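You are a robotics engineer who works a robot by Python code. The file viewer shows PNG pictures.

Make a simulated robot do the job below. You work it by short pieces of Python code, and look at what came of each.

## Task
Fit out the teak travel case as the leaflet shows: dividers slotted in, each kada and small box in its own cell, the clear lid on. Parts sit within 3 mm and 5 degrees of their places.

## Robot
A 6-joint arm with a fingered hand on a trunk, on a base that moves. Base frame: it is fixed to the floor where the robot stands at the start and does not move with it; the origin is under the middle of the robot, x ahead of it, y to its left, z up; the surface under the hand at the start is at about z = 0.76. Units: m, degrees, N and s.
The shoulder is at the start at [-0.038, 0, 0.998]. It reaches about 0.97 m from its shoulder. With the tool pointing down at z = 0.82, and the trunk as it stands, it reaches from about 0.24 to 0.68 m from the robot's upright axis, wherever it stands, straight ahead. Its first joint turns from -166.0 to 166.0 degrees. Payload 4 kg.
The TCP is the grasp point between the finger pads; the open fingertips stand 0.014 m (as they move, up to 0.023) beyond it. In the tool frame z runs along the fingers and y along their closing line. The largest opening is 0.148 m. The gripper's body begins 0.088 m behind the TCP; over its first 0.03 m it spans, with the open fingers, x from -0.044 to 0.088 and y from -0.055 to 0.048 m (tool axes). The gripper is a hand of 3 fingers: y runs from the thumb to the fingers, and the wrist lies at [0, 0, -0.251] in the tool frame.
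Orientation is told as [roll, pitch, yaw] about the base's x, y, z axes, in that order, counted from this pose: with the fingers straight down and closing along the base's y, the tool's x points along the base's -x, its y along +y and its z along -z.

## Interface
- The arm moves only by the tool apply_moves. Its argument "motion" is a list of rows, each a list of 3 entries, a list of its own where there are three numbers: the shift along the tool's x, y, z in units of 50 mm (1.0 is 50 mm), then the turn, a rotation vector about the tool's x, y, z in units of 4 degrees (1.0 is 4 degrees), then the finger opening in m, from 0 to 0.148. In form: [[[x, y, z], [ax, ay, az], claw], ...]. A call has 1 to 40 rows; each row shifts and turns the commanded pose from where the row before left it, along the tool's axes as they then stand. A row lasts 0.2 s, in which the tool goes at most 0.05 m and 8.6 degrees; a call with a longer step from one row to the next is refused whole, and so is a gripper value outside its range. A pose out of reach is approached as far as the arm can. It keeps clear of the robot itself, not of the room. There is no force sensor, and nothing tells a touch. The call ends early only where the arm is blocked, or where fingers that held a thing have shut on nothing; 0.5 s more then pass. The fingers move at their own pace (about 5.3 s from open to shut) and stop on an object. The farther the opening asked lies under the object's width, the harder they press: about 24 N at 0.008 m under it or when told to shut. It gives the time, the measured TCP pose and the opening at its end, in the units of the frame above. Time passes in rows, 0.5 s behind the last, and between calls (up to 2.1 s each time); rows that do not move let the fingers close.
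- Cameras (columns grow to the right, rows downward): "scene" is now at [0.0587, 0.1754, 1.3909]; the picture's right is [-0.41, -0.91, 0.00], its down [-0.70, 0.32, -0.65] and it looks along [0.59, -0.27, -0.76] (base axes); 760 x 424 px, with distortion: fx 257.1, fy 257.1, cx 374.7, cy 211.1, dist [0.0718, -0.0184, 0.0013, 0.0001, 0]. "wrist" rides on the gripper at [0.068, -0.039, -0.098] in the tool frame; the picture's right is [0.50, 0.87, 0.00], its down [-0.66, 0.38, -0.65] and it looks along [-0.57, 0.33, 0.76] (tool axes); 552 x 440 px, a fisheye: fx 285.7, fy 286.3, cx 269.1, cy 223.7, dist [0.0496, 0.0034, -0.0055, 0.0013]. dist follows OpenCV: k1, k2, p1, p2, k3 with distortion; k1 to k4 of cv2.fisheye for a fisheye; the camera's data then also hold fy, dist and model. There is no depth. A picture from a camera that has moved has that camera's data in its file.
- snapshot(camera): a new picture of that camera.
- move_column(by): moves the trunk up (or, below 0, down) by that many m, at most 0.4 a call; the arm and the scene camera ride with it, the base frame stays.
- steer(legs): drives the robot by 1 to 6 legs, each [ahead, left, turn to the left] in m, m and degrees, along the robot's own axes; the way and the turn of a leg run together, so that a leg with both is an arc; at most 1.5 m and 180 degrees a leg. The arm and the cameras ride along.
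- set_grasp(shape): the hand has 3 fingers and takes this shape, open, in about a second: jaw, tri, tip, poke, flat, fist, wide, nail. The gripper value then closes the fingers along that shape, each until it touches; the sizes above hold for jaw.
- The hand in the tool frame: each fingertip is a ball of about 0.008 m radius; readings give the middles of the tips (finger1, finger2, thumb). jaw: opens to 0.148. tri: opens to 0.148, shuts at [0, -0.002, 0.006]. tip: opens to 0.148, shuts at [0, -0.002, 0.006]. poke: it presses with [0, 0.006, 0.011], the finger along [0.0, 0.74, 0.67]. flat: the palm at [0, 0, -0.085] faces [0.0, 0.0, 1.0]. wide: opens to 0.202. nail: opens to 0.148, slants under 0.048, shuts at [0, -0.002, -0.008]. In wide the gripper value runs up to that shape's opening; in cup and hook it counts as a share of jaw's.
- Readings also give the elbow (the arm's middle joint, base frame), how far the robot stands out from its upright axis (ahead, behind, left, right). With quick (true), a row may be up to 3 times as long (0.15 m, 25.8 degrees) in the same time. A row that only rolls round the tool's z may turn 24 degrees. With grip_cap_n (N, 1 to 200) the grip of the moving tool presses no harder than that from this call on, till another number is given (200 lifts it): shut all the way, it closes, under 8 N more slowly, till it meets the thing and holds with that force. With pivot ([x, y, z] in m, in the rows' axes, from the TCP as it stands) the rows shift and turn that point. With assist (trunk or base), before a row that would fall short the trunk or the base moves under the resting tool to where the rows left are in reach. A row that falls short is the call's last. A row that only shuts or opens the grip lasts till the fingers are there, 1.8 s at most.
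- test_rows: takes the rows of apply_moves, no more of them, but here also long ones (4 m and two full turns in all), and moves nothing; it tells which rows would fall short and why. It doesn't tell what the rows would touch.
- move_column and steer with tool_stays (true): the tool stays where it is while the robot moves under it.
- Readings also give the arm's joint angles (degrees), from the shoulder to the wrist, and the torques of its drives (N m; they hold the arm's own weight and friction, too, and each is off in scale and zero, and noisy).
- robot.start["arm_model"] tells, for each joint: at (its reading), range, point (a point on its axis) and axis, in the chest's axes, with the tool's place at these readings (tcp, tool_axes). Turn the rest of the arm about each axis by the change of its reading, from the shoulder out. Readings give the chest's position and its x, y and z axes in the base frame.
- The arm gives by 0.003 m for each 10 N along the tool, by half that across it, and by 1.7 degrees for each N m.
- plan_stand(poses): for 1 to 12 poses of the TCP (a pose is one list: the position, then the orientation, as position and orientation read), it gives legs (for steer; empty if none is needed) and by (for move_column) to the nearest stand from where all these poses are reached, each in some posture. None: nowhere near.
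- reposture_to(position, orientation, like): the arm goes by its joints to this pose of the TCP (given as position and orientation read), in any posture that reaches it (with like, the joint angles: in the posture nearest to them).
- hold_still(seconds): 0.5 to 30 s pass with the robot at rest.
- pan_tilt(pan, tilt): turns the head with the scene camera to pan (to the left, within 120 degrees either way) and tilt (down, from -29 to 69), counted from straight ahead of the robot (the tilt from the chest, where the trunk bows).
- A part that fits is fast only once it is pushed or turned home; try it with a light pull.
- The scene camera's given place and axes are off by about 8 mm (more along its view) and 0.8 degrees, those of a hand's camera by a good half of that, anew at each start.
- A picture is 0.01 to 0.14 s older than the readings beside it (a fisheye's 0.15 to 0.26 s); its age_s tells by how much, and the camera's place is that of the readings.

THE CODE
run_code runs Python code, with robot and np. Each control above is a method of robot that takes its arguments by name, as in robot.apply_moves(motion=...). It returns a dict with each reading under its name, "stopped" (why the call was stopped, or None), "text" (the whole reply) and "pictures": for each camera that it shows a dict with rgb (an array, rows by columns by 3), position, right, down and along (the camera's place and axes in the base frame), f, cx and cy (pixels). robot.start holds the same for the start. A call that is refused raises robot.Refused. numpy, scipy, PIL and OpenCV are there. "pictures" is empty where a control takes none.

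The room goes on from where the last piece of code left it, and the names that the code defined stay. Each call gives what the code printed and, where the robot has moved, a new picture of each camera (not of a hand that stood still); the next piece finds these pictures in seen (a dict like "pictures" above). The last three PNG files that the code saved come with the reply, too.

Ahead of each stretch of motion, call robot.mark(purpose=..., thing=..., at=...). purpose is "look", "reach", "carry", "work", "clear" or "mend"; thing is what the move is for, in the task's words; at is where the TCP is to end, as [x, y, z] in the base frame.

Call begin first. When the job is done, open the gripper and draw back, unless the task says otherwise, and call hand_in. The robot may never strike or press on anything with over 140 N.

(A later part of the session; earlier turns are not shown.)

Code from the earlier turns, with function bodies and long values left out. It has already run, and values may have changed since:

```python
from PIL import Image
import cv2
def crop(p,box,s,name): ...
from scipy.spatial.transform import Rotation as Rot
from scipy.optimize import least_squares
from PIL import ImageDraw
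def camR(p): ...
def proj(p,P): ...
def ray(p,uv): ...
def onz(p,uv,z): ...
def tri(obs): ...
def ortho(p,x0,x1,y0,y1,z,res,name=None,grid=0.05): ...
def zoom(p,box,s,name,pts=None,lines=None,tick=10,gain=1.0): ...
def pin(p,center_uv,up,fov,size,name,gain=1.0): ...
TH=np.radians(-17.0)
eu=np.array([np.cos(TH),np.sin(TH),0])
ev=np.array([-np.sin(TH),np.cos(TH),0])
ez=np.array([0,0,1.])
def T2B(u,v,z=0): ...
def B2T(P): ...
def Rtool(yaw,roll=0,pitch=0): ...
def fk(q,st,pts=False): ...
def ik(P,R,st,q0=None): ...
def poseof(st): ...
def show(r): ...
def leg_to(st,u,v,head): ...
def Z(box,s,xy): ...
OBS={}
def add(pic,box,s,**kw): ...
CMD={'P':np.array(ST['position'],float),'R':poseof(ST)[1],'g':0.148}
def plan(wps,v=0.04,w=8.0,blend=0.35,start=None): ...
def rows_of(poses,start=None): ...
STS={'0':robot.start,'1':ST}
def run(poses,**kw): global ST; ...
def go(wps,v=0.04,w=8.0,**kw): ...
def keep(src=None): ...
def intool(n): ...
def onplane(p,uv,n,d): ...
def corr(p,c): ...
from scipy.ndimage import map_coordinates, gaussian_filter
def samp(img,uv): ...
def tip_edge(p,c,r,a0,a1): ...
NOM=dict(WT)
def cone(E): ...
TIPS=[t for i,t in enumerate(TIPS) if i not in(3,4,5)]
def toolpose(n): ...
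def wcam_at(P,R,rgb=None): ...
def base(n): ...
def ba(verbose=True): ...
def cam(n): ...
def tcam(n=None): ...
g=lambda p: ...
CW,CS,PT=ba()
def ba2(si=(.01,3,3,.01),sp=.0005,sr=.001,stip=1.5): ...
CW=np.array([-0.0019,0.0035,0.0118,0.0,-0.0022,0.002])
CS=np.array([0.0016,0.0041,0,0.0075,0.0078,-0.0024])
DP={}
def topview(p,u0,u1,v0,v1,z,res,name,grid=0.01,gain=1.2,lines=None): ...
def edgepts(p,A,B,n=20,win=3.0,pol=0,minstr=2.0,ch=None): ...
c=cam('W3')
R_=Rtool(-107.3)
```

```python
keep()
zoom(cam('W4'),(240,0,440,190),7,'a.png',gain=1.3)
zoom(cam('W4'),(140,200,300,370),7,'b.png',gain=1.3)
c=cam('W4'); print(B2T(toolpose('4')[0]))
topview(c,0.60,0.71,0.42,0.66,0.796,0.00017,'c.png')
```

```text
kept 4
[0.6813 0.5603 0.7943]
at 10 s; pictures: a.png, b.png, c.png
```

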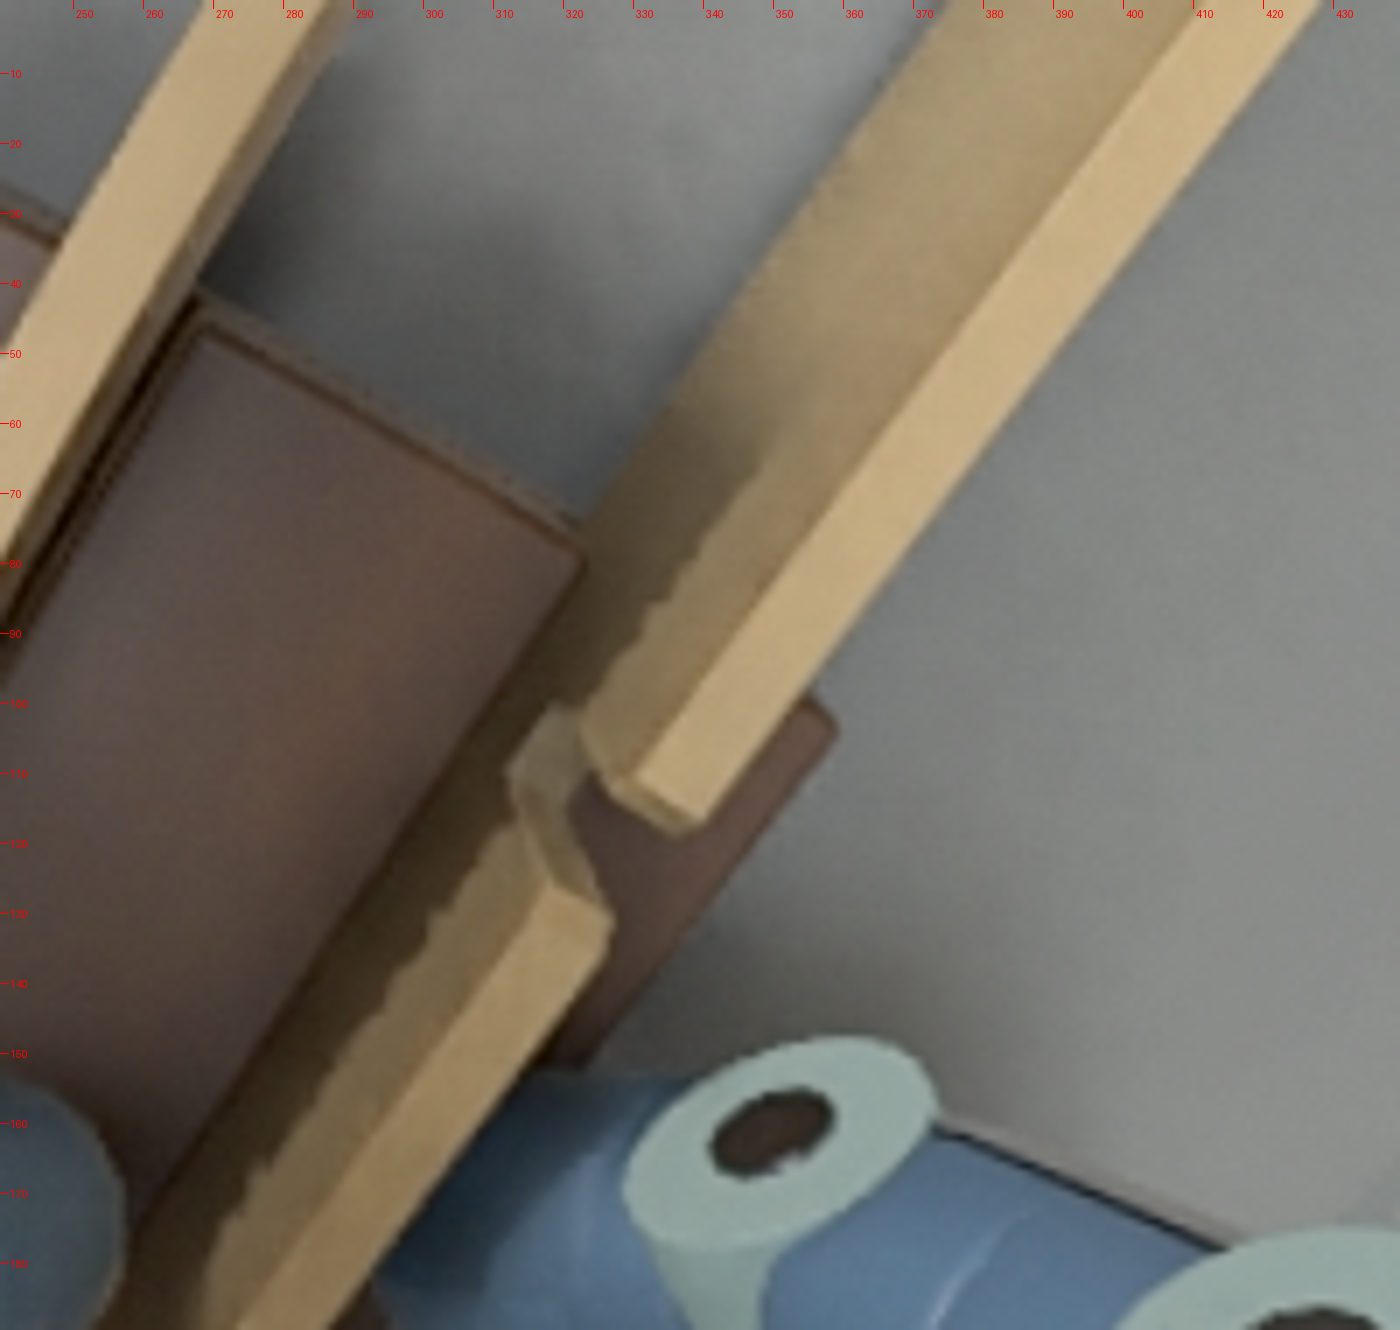

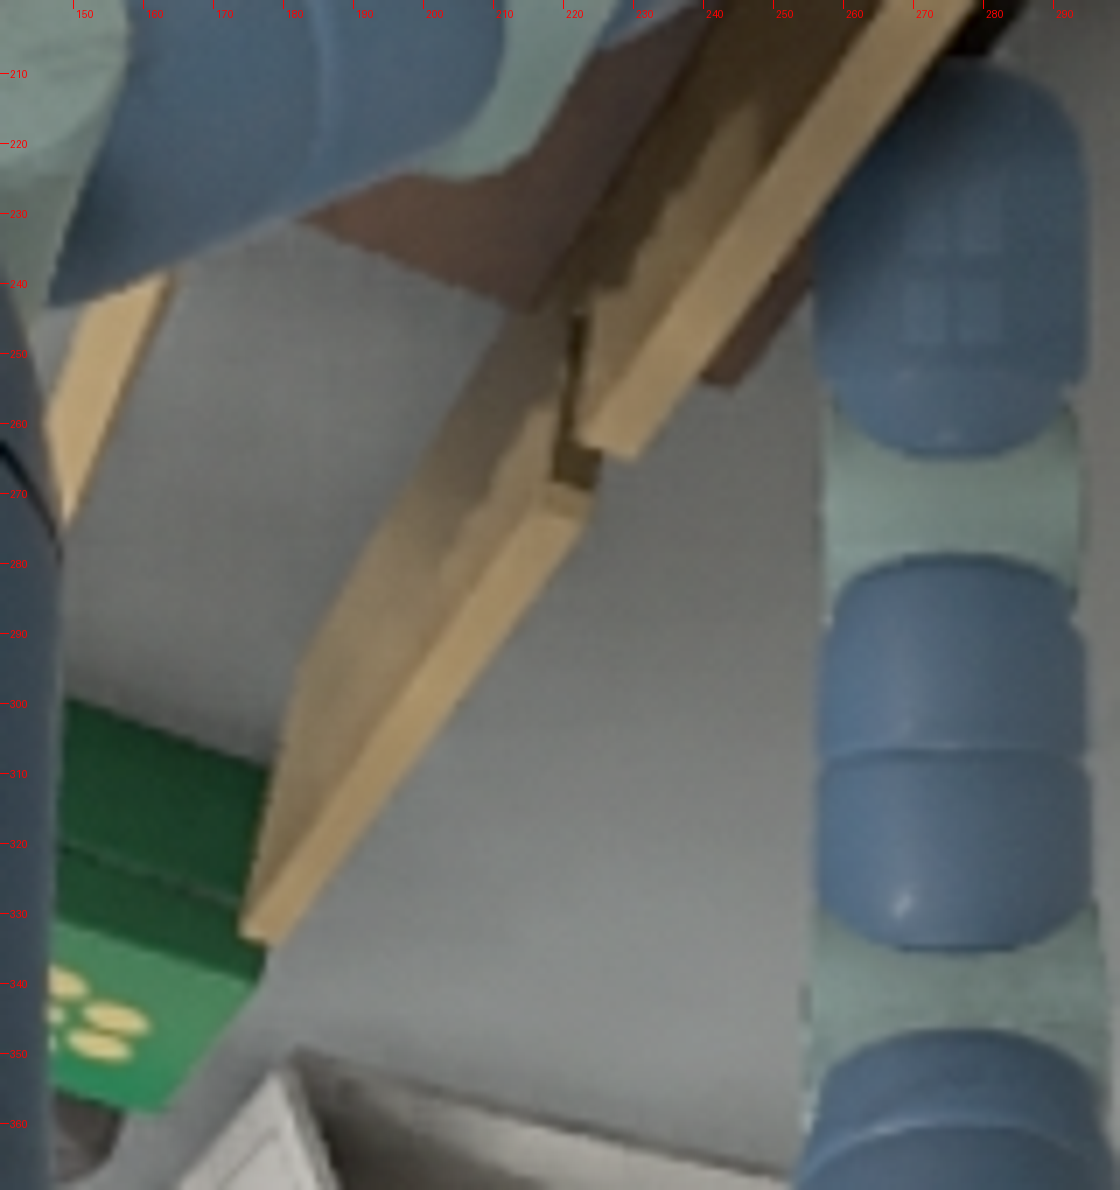

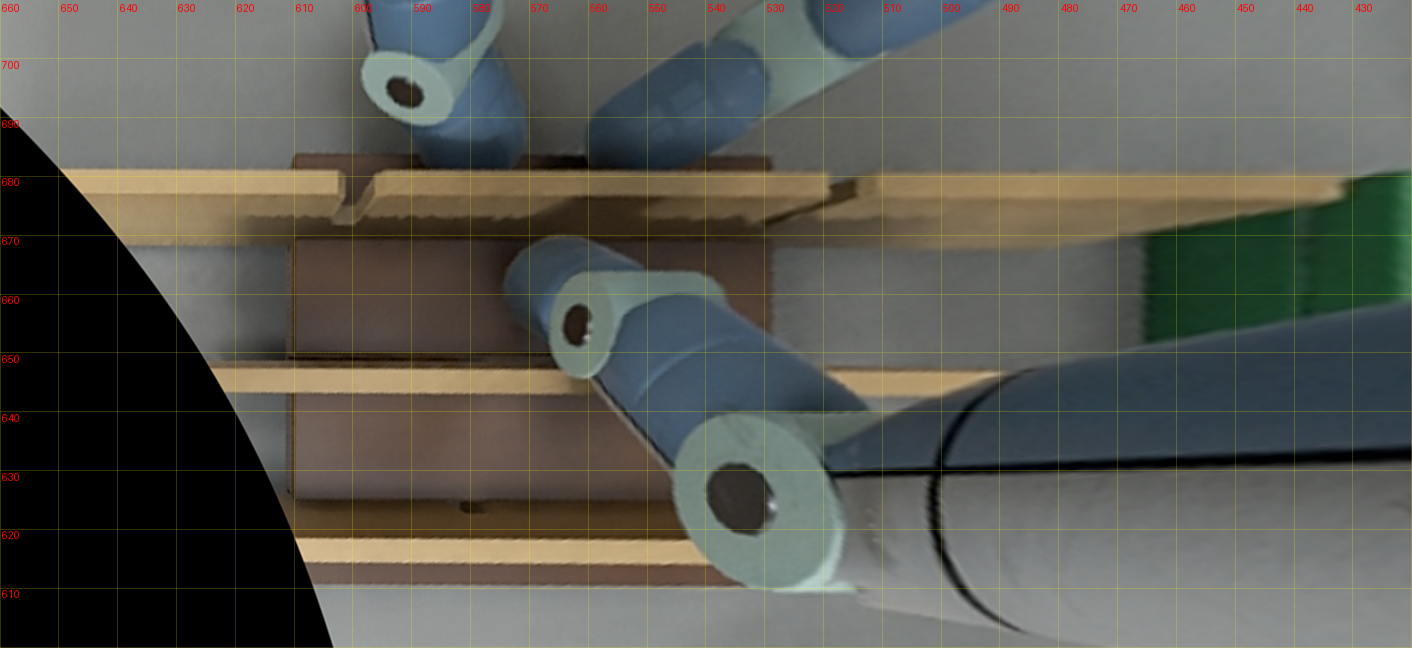

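```python
DP['W2']=np.zeros(6)
c=cam('W2')
print(B2T(onz(c,[Z((0,0),5,x) for x in [(912,80),(425,195),(228,502)]],0.80)))
print(B2T(onz(c,[OBS[k]['W2'] for k in('cFL','cFR','cNR')],0.806)))
topview(c,0.42,0.60,0.08,0.37,0.806,0.0002,'a.png',gain=1.5)
topview(cam('W1'),0.42,0.60,0.08,0.37,0.805,0.0002,'b.png',gain=1.5)
topview(cam('W0'),0.42,0.60,0.08,0.37,0.805,0.0002,'c.png',gain=1.5)
```

```text
[[0.5003 0.3464 0.8   ]
 [0.4454 0.2698 0.8   ]
 [0.4436 0.187  0.8   ]]
[[0.5895 0.3558 0.806 ]
 [0.5858 0.0927 0.806 ]
 [0.4309 0.0948 0.806 ]]
at 10 s; pictures: a.png, b.png, c.png
```

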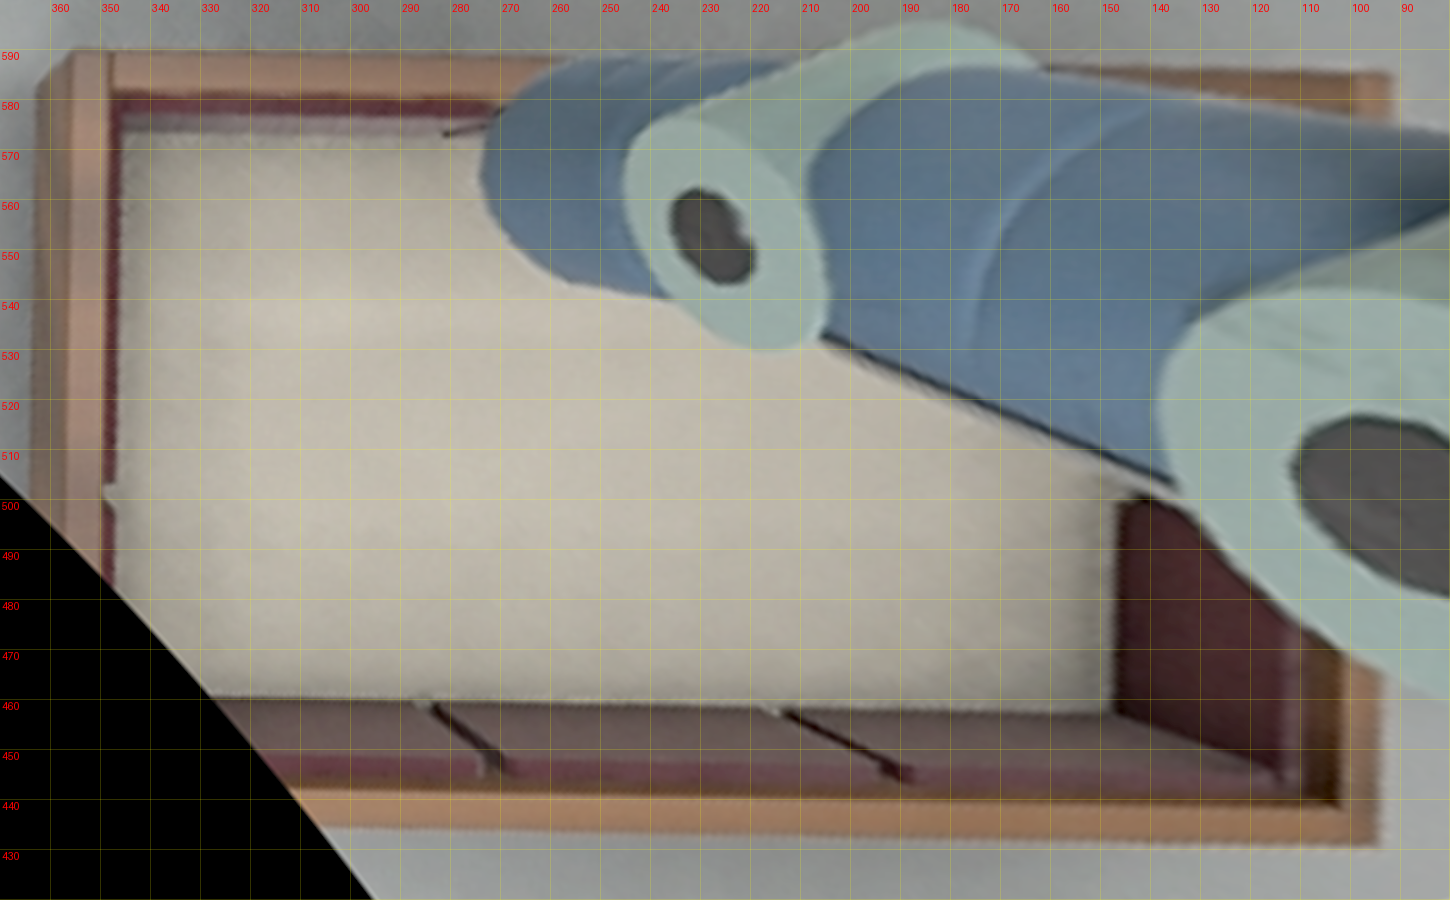

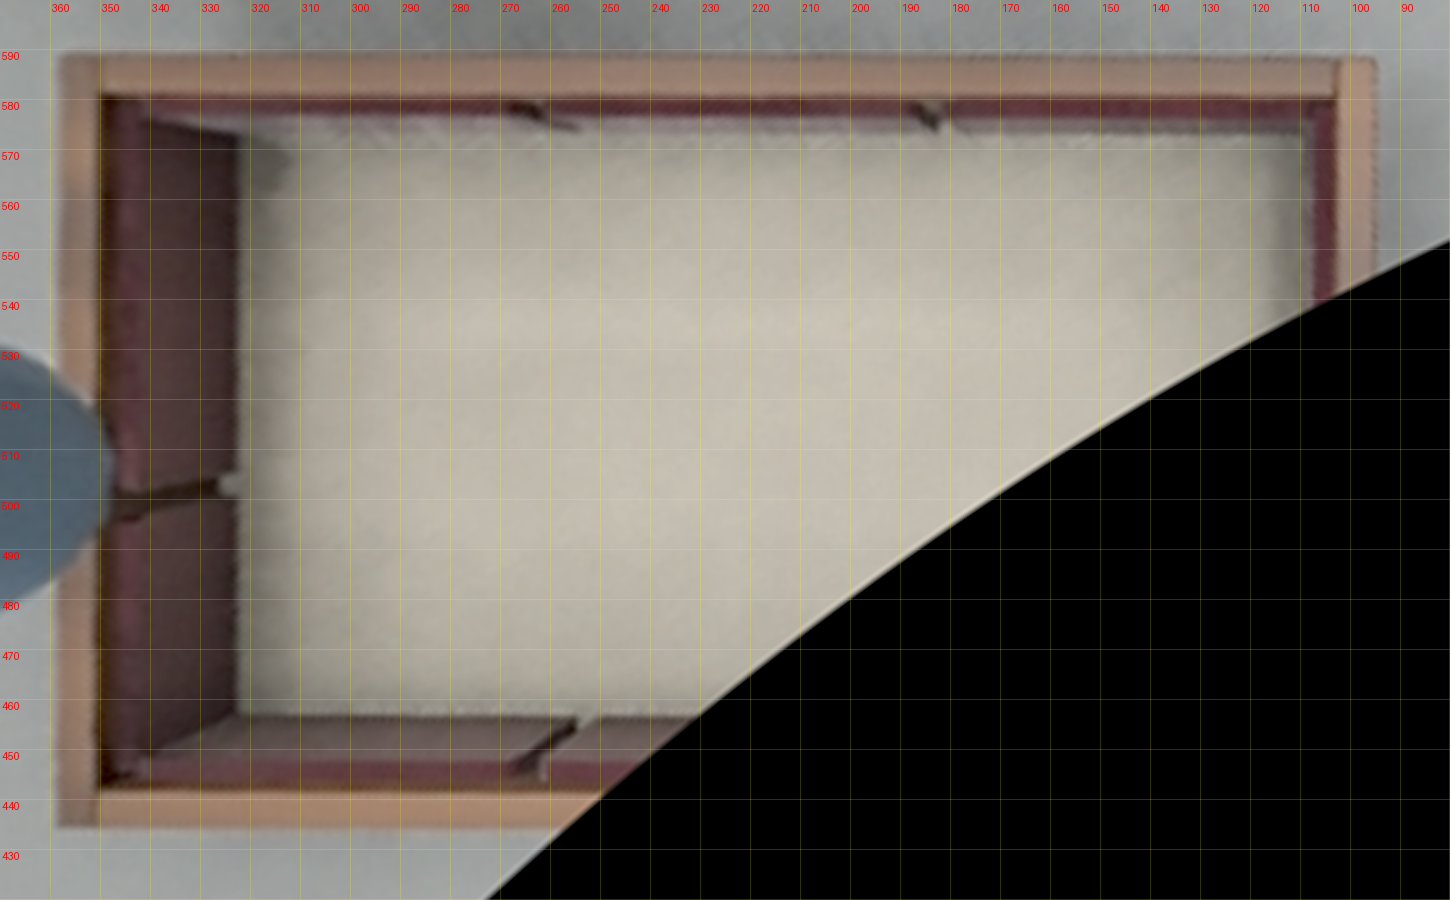

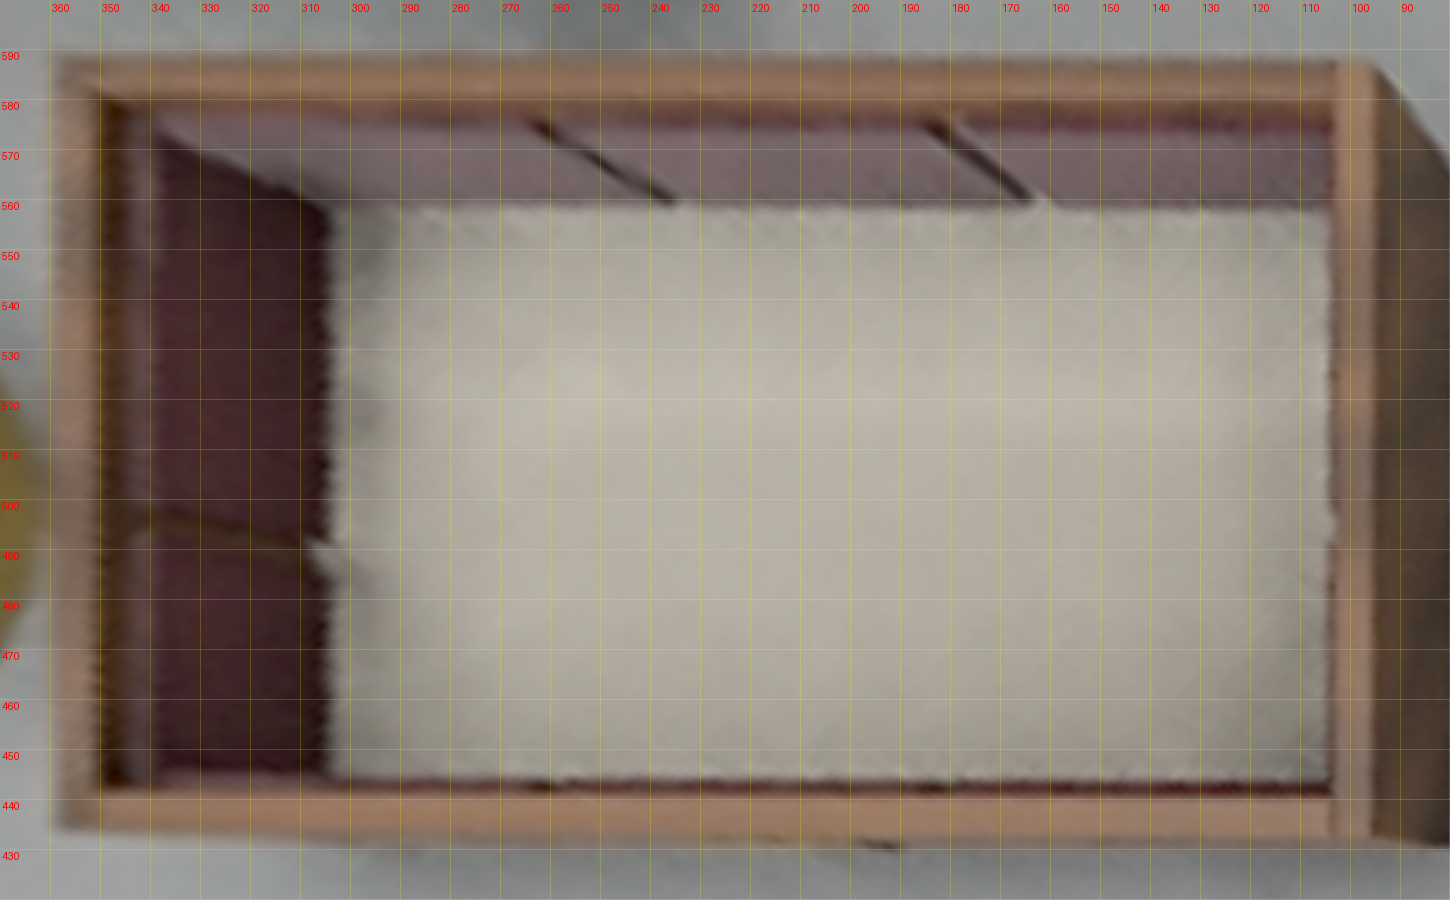

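```python
CMDS={}
def grip(g,n=1,**kw): return run([(CMD['P'],CMD['R'],g)]*n,**kw)
def uvz(): return B2T(CMD['P'])
r=grip(0.0,2)
if r['finger_gap']>0.003:
    robot.mark(purpose='carry',thing='long divider',at=T2B(0.501,0.226,0.798).tolist())
    r=go([(T2B(0.681,0.560,0.825),None,None,0.012),(T2B(0.675,0.545,0.862),None,None,0.025),(T2B(0.625,0.31,0.865),None,None,0.036),(T2B(0.505,0.228,0.86),None,None,0.03),(T2B(0.501,0.226,0.845),Rtool(-107.3),None,0.012)])
```

```text
t 11.6 stop None uvz [0.6813 0.5595 0.7934] ori [-0.1, 0.1, -107.0] gap 0.0056 err mm [ 0.3 -0.5  0.4] deg [0.13 0.07 0.3 ]
  q [-27.2, 40.4, 0.0, 73.4, -6.2, 56.3, 29.6] tq [-1.03, -22.43, 0.68, -7.67, 0.12, -0.24, 0.01] tips [[0.0038, 0.0034, 0.0041], [-0.0064, 0.0042, 0.004], [0.0001, -0.0099, 0.0043]]
t 16.0 stop None uvz [0.5022 0.2259 0.8436] ori [0.0, 0.1, -107.0] gap 0.0057 err mm [ 1.2 -0.1 -1.4] deg [ 0.1  -0.03  0.3 ]
  q [9.6, 5.7, 0.0, 125.7, 3.0, 37.5, -12.3] tq [0.63, -12.88, 0.6, -5.94, 0.1, -0.12, 0.08] tips [[0.0038, 0.0034, 0.0041], [-0.0064, 0.0042, 0.004], [0.0001, -0.0099, 0.0043]]
at 16 s; pictures: scene, wrist
```

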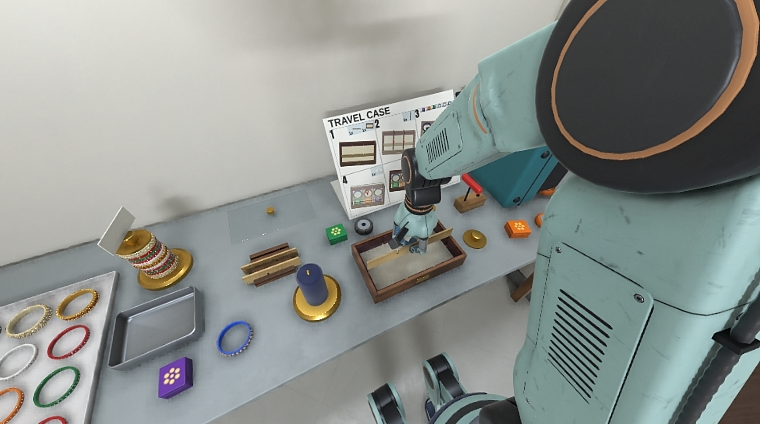

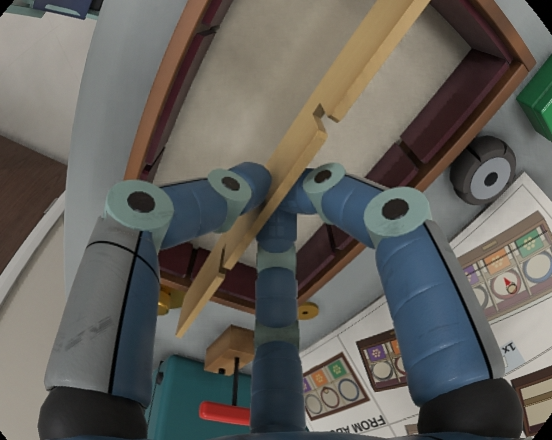

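```python
keep()
def finger_caps(tips):
    caps=[]
    for t,ang in zip(tips,(30,150,270)):
        r=np.hypot(t[0],t[1]); e=np.array([np.cos(np.radians(ang)),np.sin(np.radians(ang)),0]); rs=[.006,.0207,.05,.082]
        J=[e*.032+[0,0,-.09],e*np.interp(r,rs,[.042,.051,.065,.065])+[0,0,np.interp(r,rs,[-.038,-.0402,-.0465,-.0465])],e*np.interp(r,rs,[.021,.0317,.0536,.0764])+[0,0,np.interp(r,rs,[-.014,-.0151,-.0169,-.0173])],np.array(t)]
        caps+=[(J[0],J[1],.016),(J[1],J[2],.014),(J[2],J[3],.012)]
    return caps
def finger_hidden(uv,tips):
    tc=corr(NOM,CW); rs=ray(tc,uv); h=np.zeros(len(rs),bool)
    for a,b,rad in finger_caps(tips):
        for t in np.linspace(0,1,10):
            q=a+(b-a)*t-tc['position']; h|=np.linalg.norm(np.cross(rs,q),axis=1)<rad
    return h
def box_hidden(o,Q,boxes):
    h=np.zeros(len(Q),bool); d=Q-o; d[np.abs(d)<1e-9]=1e-9
    for lo,hi in boxes:
        t1=(np.array(lo)+2e-4-o)/d; t2=(np.array(hi)-2e-4-o)/d
        tn=np.minimum(t1,t2).max(1); tf=np.maximum(t1,t2).min(1); h|=(tn<tf)&(tn<1)&(tf>0)
    return h
def relcam(p,x):
    """camera expressed in the frame of an object with pose x=(t,rotvec)"""
    R=Rot.from_rotvec(x[3:6]).as_matrix(); q=dict(p); q['position']=R.T@(p['position']-x[:3])
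    for k in('right','down','along'): q[k]=R.T@p[k]
    return q
def tabcam(p):
    return relcam(p,np.r_[0,0,0,0,0,TH])
def xf(x,Q): return Rot.from_rotvec(x[3:6]).apply(Q)+x[:3]
def xinv(x): R=Rot.from_rotvec(x[3:6]).inv(); return np.r_[-R.apply(x[:3]),R.as_rotvec()]
def xmul(a,b): return np.r_[xf(a,b[:3]),(Rot.from_rotvec(a[3:6])*Rot.from_rotvec(b[3:6])).as_rotvec()]
# case: A,B outer half; wall; liner; liner depth; floor depth; slot a; slot b; slot width
CD=np.array([.077,.131,.008,.004,.005,.039,-.013,.0405,.005])
def case_model(d):
    A,B,w,l,d1,d2,sa,sb,sw=d; S=[]
    def rect(a,b,z,n1=24,n2=14):
        for s in(-1,1):
            S.append(((s*a,-b*.96,z),(s*a,b*.96,z),n1)); S.append(((-a*.94,s*b,z),(a*.94,s*b,z),n2))
    rect(A,B,0); rect(A-w,B-w,0); rect(A-w-l,B-w-l,-d2)
    for s in(-1,1):
        for e in(-1,1):
            S.append(((sa+e*sw/2,s*(B-w-l),-d1-.005),(sa+e*sw/2,s*(B-w-l),-d2+.005),6))
            for k in(-1,1): S.append(((s*(A-w-l),k*sb+e*sw/2,-d1-.005),(s*(A-w-l),k*sb+e*sw/2,-d2+.005),6))
    bx=[]
    for a0,a1,b0,b1,z in((A-w,A,B-w,B,0),(A-w-l,A,B-w-l,B,-d1)):
        bx+=[((a0,-B,-.045),(a1,B,z)),((-a1,-B,-.045),(-a0,B,z)),((-A,b0,-.045),(A,b1,z)),((-A,-b1,-.045),(A,-b0,z))]
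    return S,bx
def gather(pc,model,win,tips=None,extra=None,minstr=2.5):
    S,bx=model; out=[]
    for j,(A,B,n) in enumerate(S):
        E=edgepts(pc,np.array(A),np.array(B),n,win,minstr=minstr)
        if not E: continue
        t=np.array([e[0] for e in E]); Q=np.array(A)+(np.array(B)-A)*t[:,None]; h=box_hidden(pc['position'],Q,bx)
        if tips is not None: h|=finger_hidden(proj(pc,Q),tips)
        if extra is not None: h|=extra(Q,proj(pc,Q))
        out+=[(j,)+e for e,hh in zip(E,h) if not hh]
    return [np.array([o[i] for o in out]) for i in range(4)]
def eres(pc,model,G):
    S=model[0]; A=np.array([s[0] for s in S])[G[0]]; B=np.array([s[1] for s in S])[G[0]]
    return ((proj(pc,A+(B-A)*G[1][:,None])-G[2])*G[3]).sum(1)
def draw(pc,model,name,box=(0,0,552,440),s=2.6,G=None,gain=1.4,more=None):
    im=zoom(pc,box,s,name,lines=[[a,b] for a,b,n in model[0]]+(more or []),gain=gain,tick=20)
    if G is not None:
        d=ImageDraw.Draw(im)
        for u,v in G[2]: a,b=(u-box[0]+.5)*s,(v-box[1]+.5)*s; d.ellipse([a-1,b-1,a+1,b+1],fill=(255,0,0))
        im.save(name)
XC=np.r_[0.511,0.2265,0.805,0,0,-0.004]
draw(relcam(tabcam(cam('W5')),XC),case_model(CD),'a.png')
zoom(cam('W5'),(150,200,300,350),8,'b.png',gain=1.9)
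zoom(cam('W5'),(280,0,552,220),5,'c.png',gain=1.9)
```

```text
kept 5
at 16 s; pictures: a.png, b.png, c.png
```

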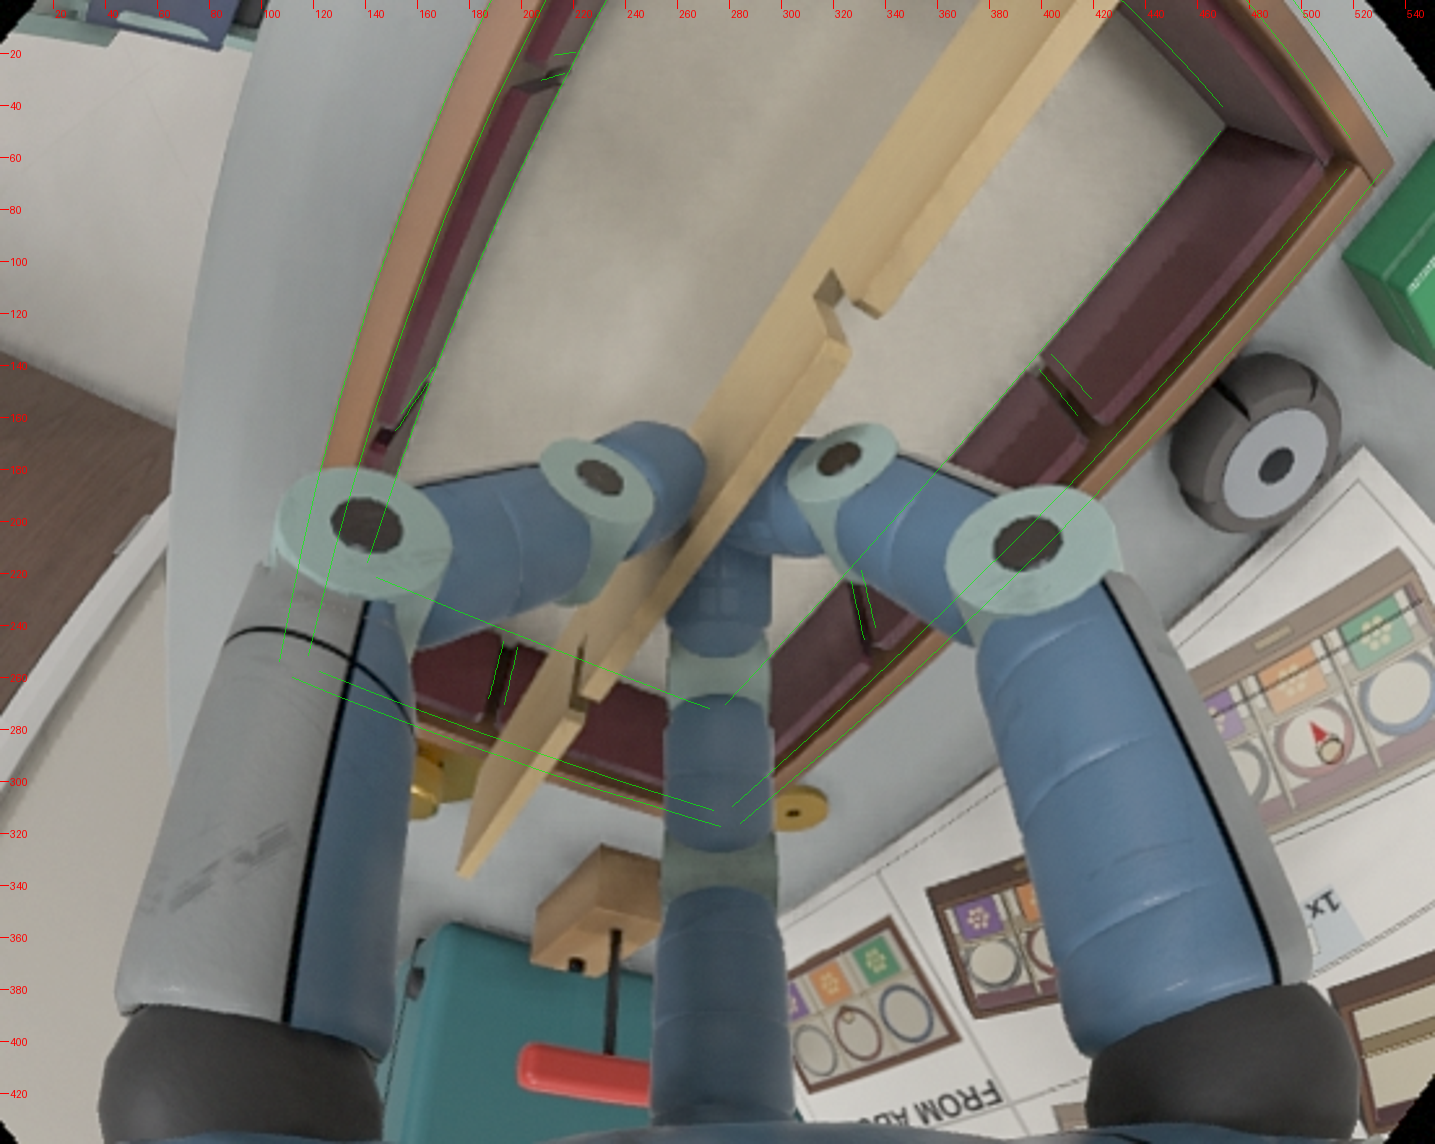

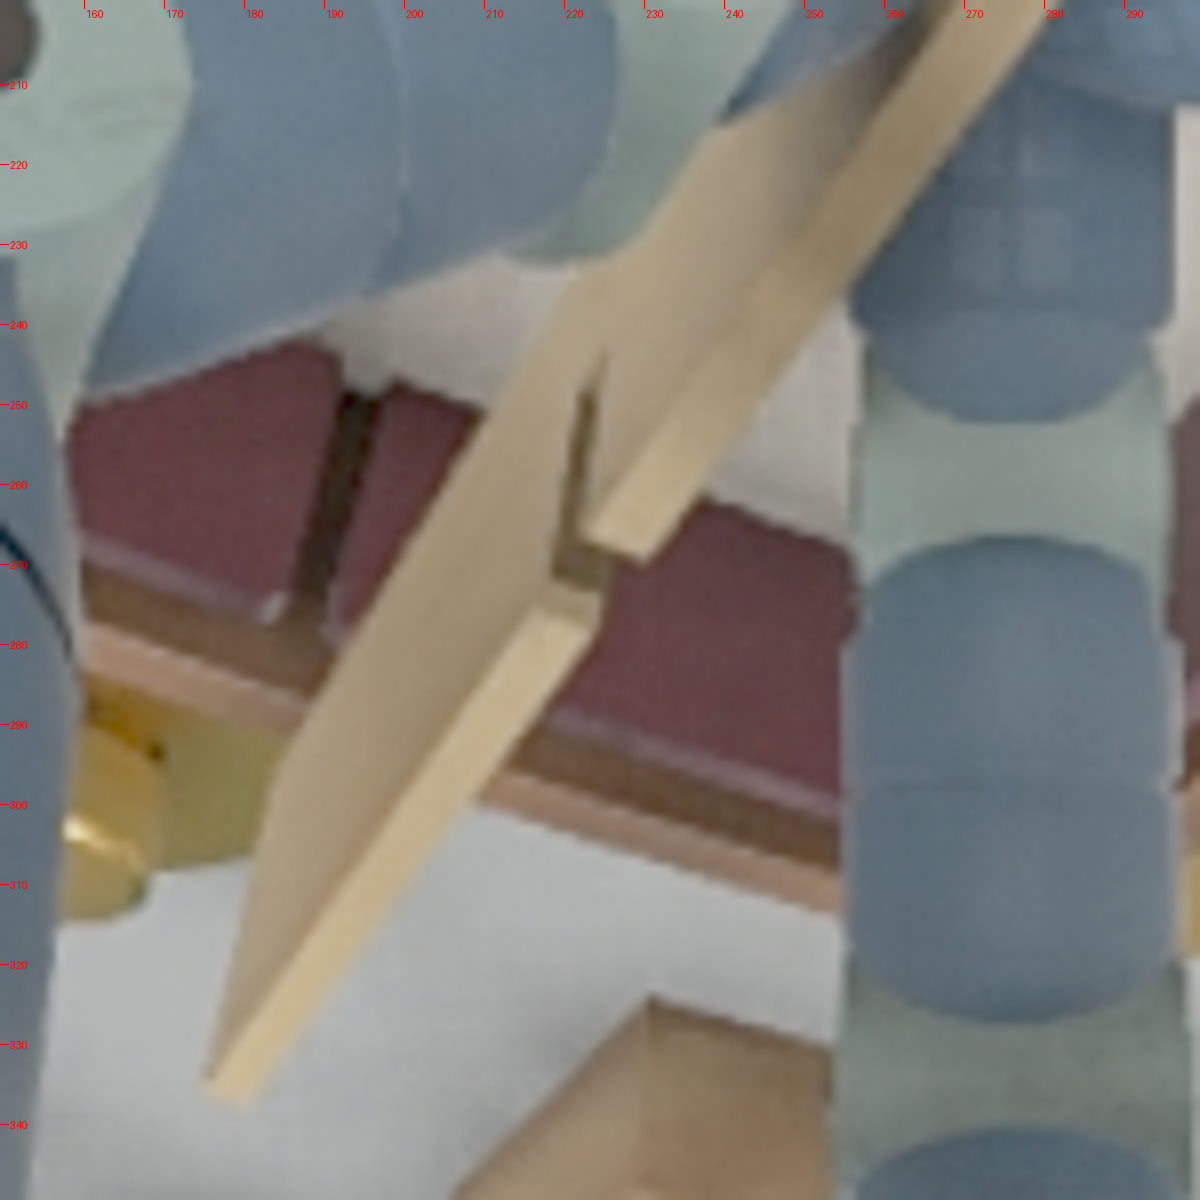

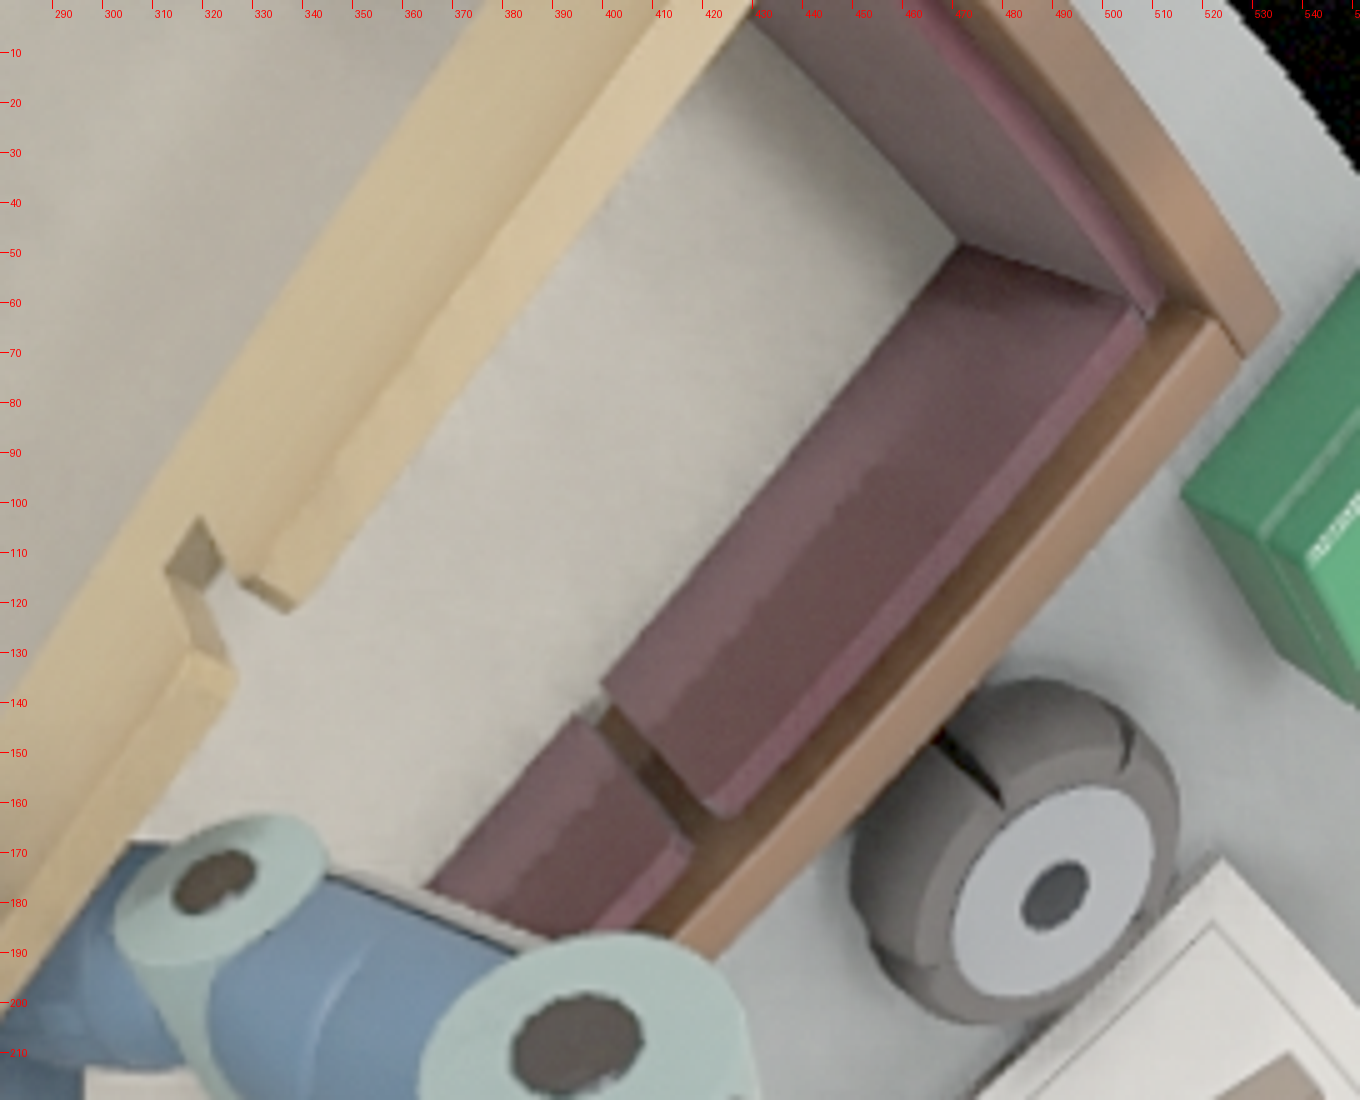

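```python
polyL=np.array([(368,-5),(435,-5),(184,342),(172,338),(180,293)],np.float32)
def inpoly(poly): return lambda Q,uv:np.array([cv2.pointPolygonTest(poly,(float(a),float(b)),True)>-3 for a,b in uv])
def fit_case(names,XCs,CD,extra={},free=True,wins=(4,2.5,1.5,1.5)):
    XCs={n:XCs[n].copy() for n in names}; CD=CD.copy(); CD0=CD.copy(); X0={n:XCs[n].copy() for n in names}
    C={n:tabcam(cam(n)) for n in names}
    for win in wins:
        G={n:gather(relcam(C[n],XCs[n]),case_model(CD),win if n not in('W0',) else min(win,1.5),STS[n[1:]]['fingertips'] if n[0]=='W' else None,extra.get(n)) for n in names}
        def f(x):
            m=case_model(x[:9]); r=[eres(relcam(C[n],x[9+6*i:15+6*i]),m,G[n])/0.3 for i,n in enumerate(names)]
            r.append((x[:9]-CD0)/(np.array([.002,.00002,.001,.001,.00001,.003,.002,.002,.001]) if free else 1e-6))
            return np.concatenate(r)
        s=least_squares(f,np.r_[CD,np.concatenate([XCs[n] for n in names])],x_scale=1e-3,loss='cauchy',f_scale=max(1.0,win-0.5))
        CD=s.x[:9]; XCs={n:s.x[9+6*i:15+6*i] for i,n in enumerate(names)}
    if free: print('CD',CD*1000)
    for n in names: print(n,(XCs[n][:3]*1000).round(1),np.degrees(XCs[n][3:]).round(2),len(G[n][0]),'med',np.median(np.abs(eres(relcam(C[n],XCs[n]),case_model(CD),G[n]))).round(2))
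    return XCs,CD,G
XCs={n:XC.copy() for n in('W0','W1','W2','W5')}; XCs['W2']=np.r_[0.5103,0.2252,0.806,0,0,-0.013]; XCs['W5']=np.r_[0.511,0.2245,0.805,0,0,-0.01]
XCs,CD,G=fit_case(['W0','W1','W2','W5'],XCs,CD,{'W5':inpoly(polyL)})
draw(relcam(tabcam(cam('W5')),XCs['W5']),case_model(CD),'a.png',G=G['W5'])
draw(relcam(tabcam(cam('W2')),XCs['W2']),case_model(CD),'b.png',box=(0,0,280,240),s=5,G=G['W2'])
```

```text
CD [ 77.103  131.       7.631    4.3692   5.      40.4913 -13.1892  40.4203   4.7638]
W0 [510.3 225.7 807. ] [-0.08 -0.35 -0.29] 221 med 0.11
W1 [511.7 226.3 807.6] [-0.25 -0.11 -0.16] 181 med 0.16
W2 [510.8 226.2 807.5] [-0.15 -0.03 -1.04] 129 med 0.08
W5 [511.1 224.  806.6] [-0.12 -0.14 -0.2 ] 114 med 0.14
at 16 s; pictures: a.png, b.png
```

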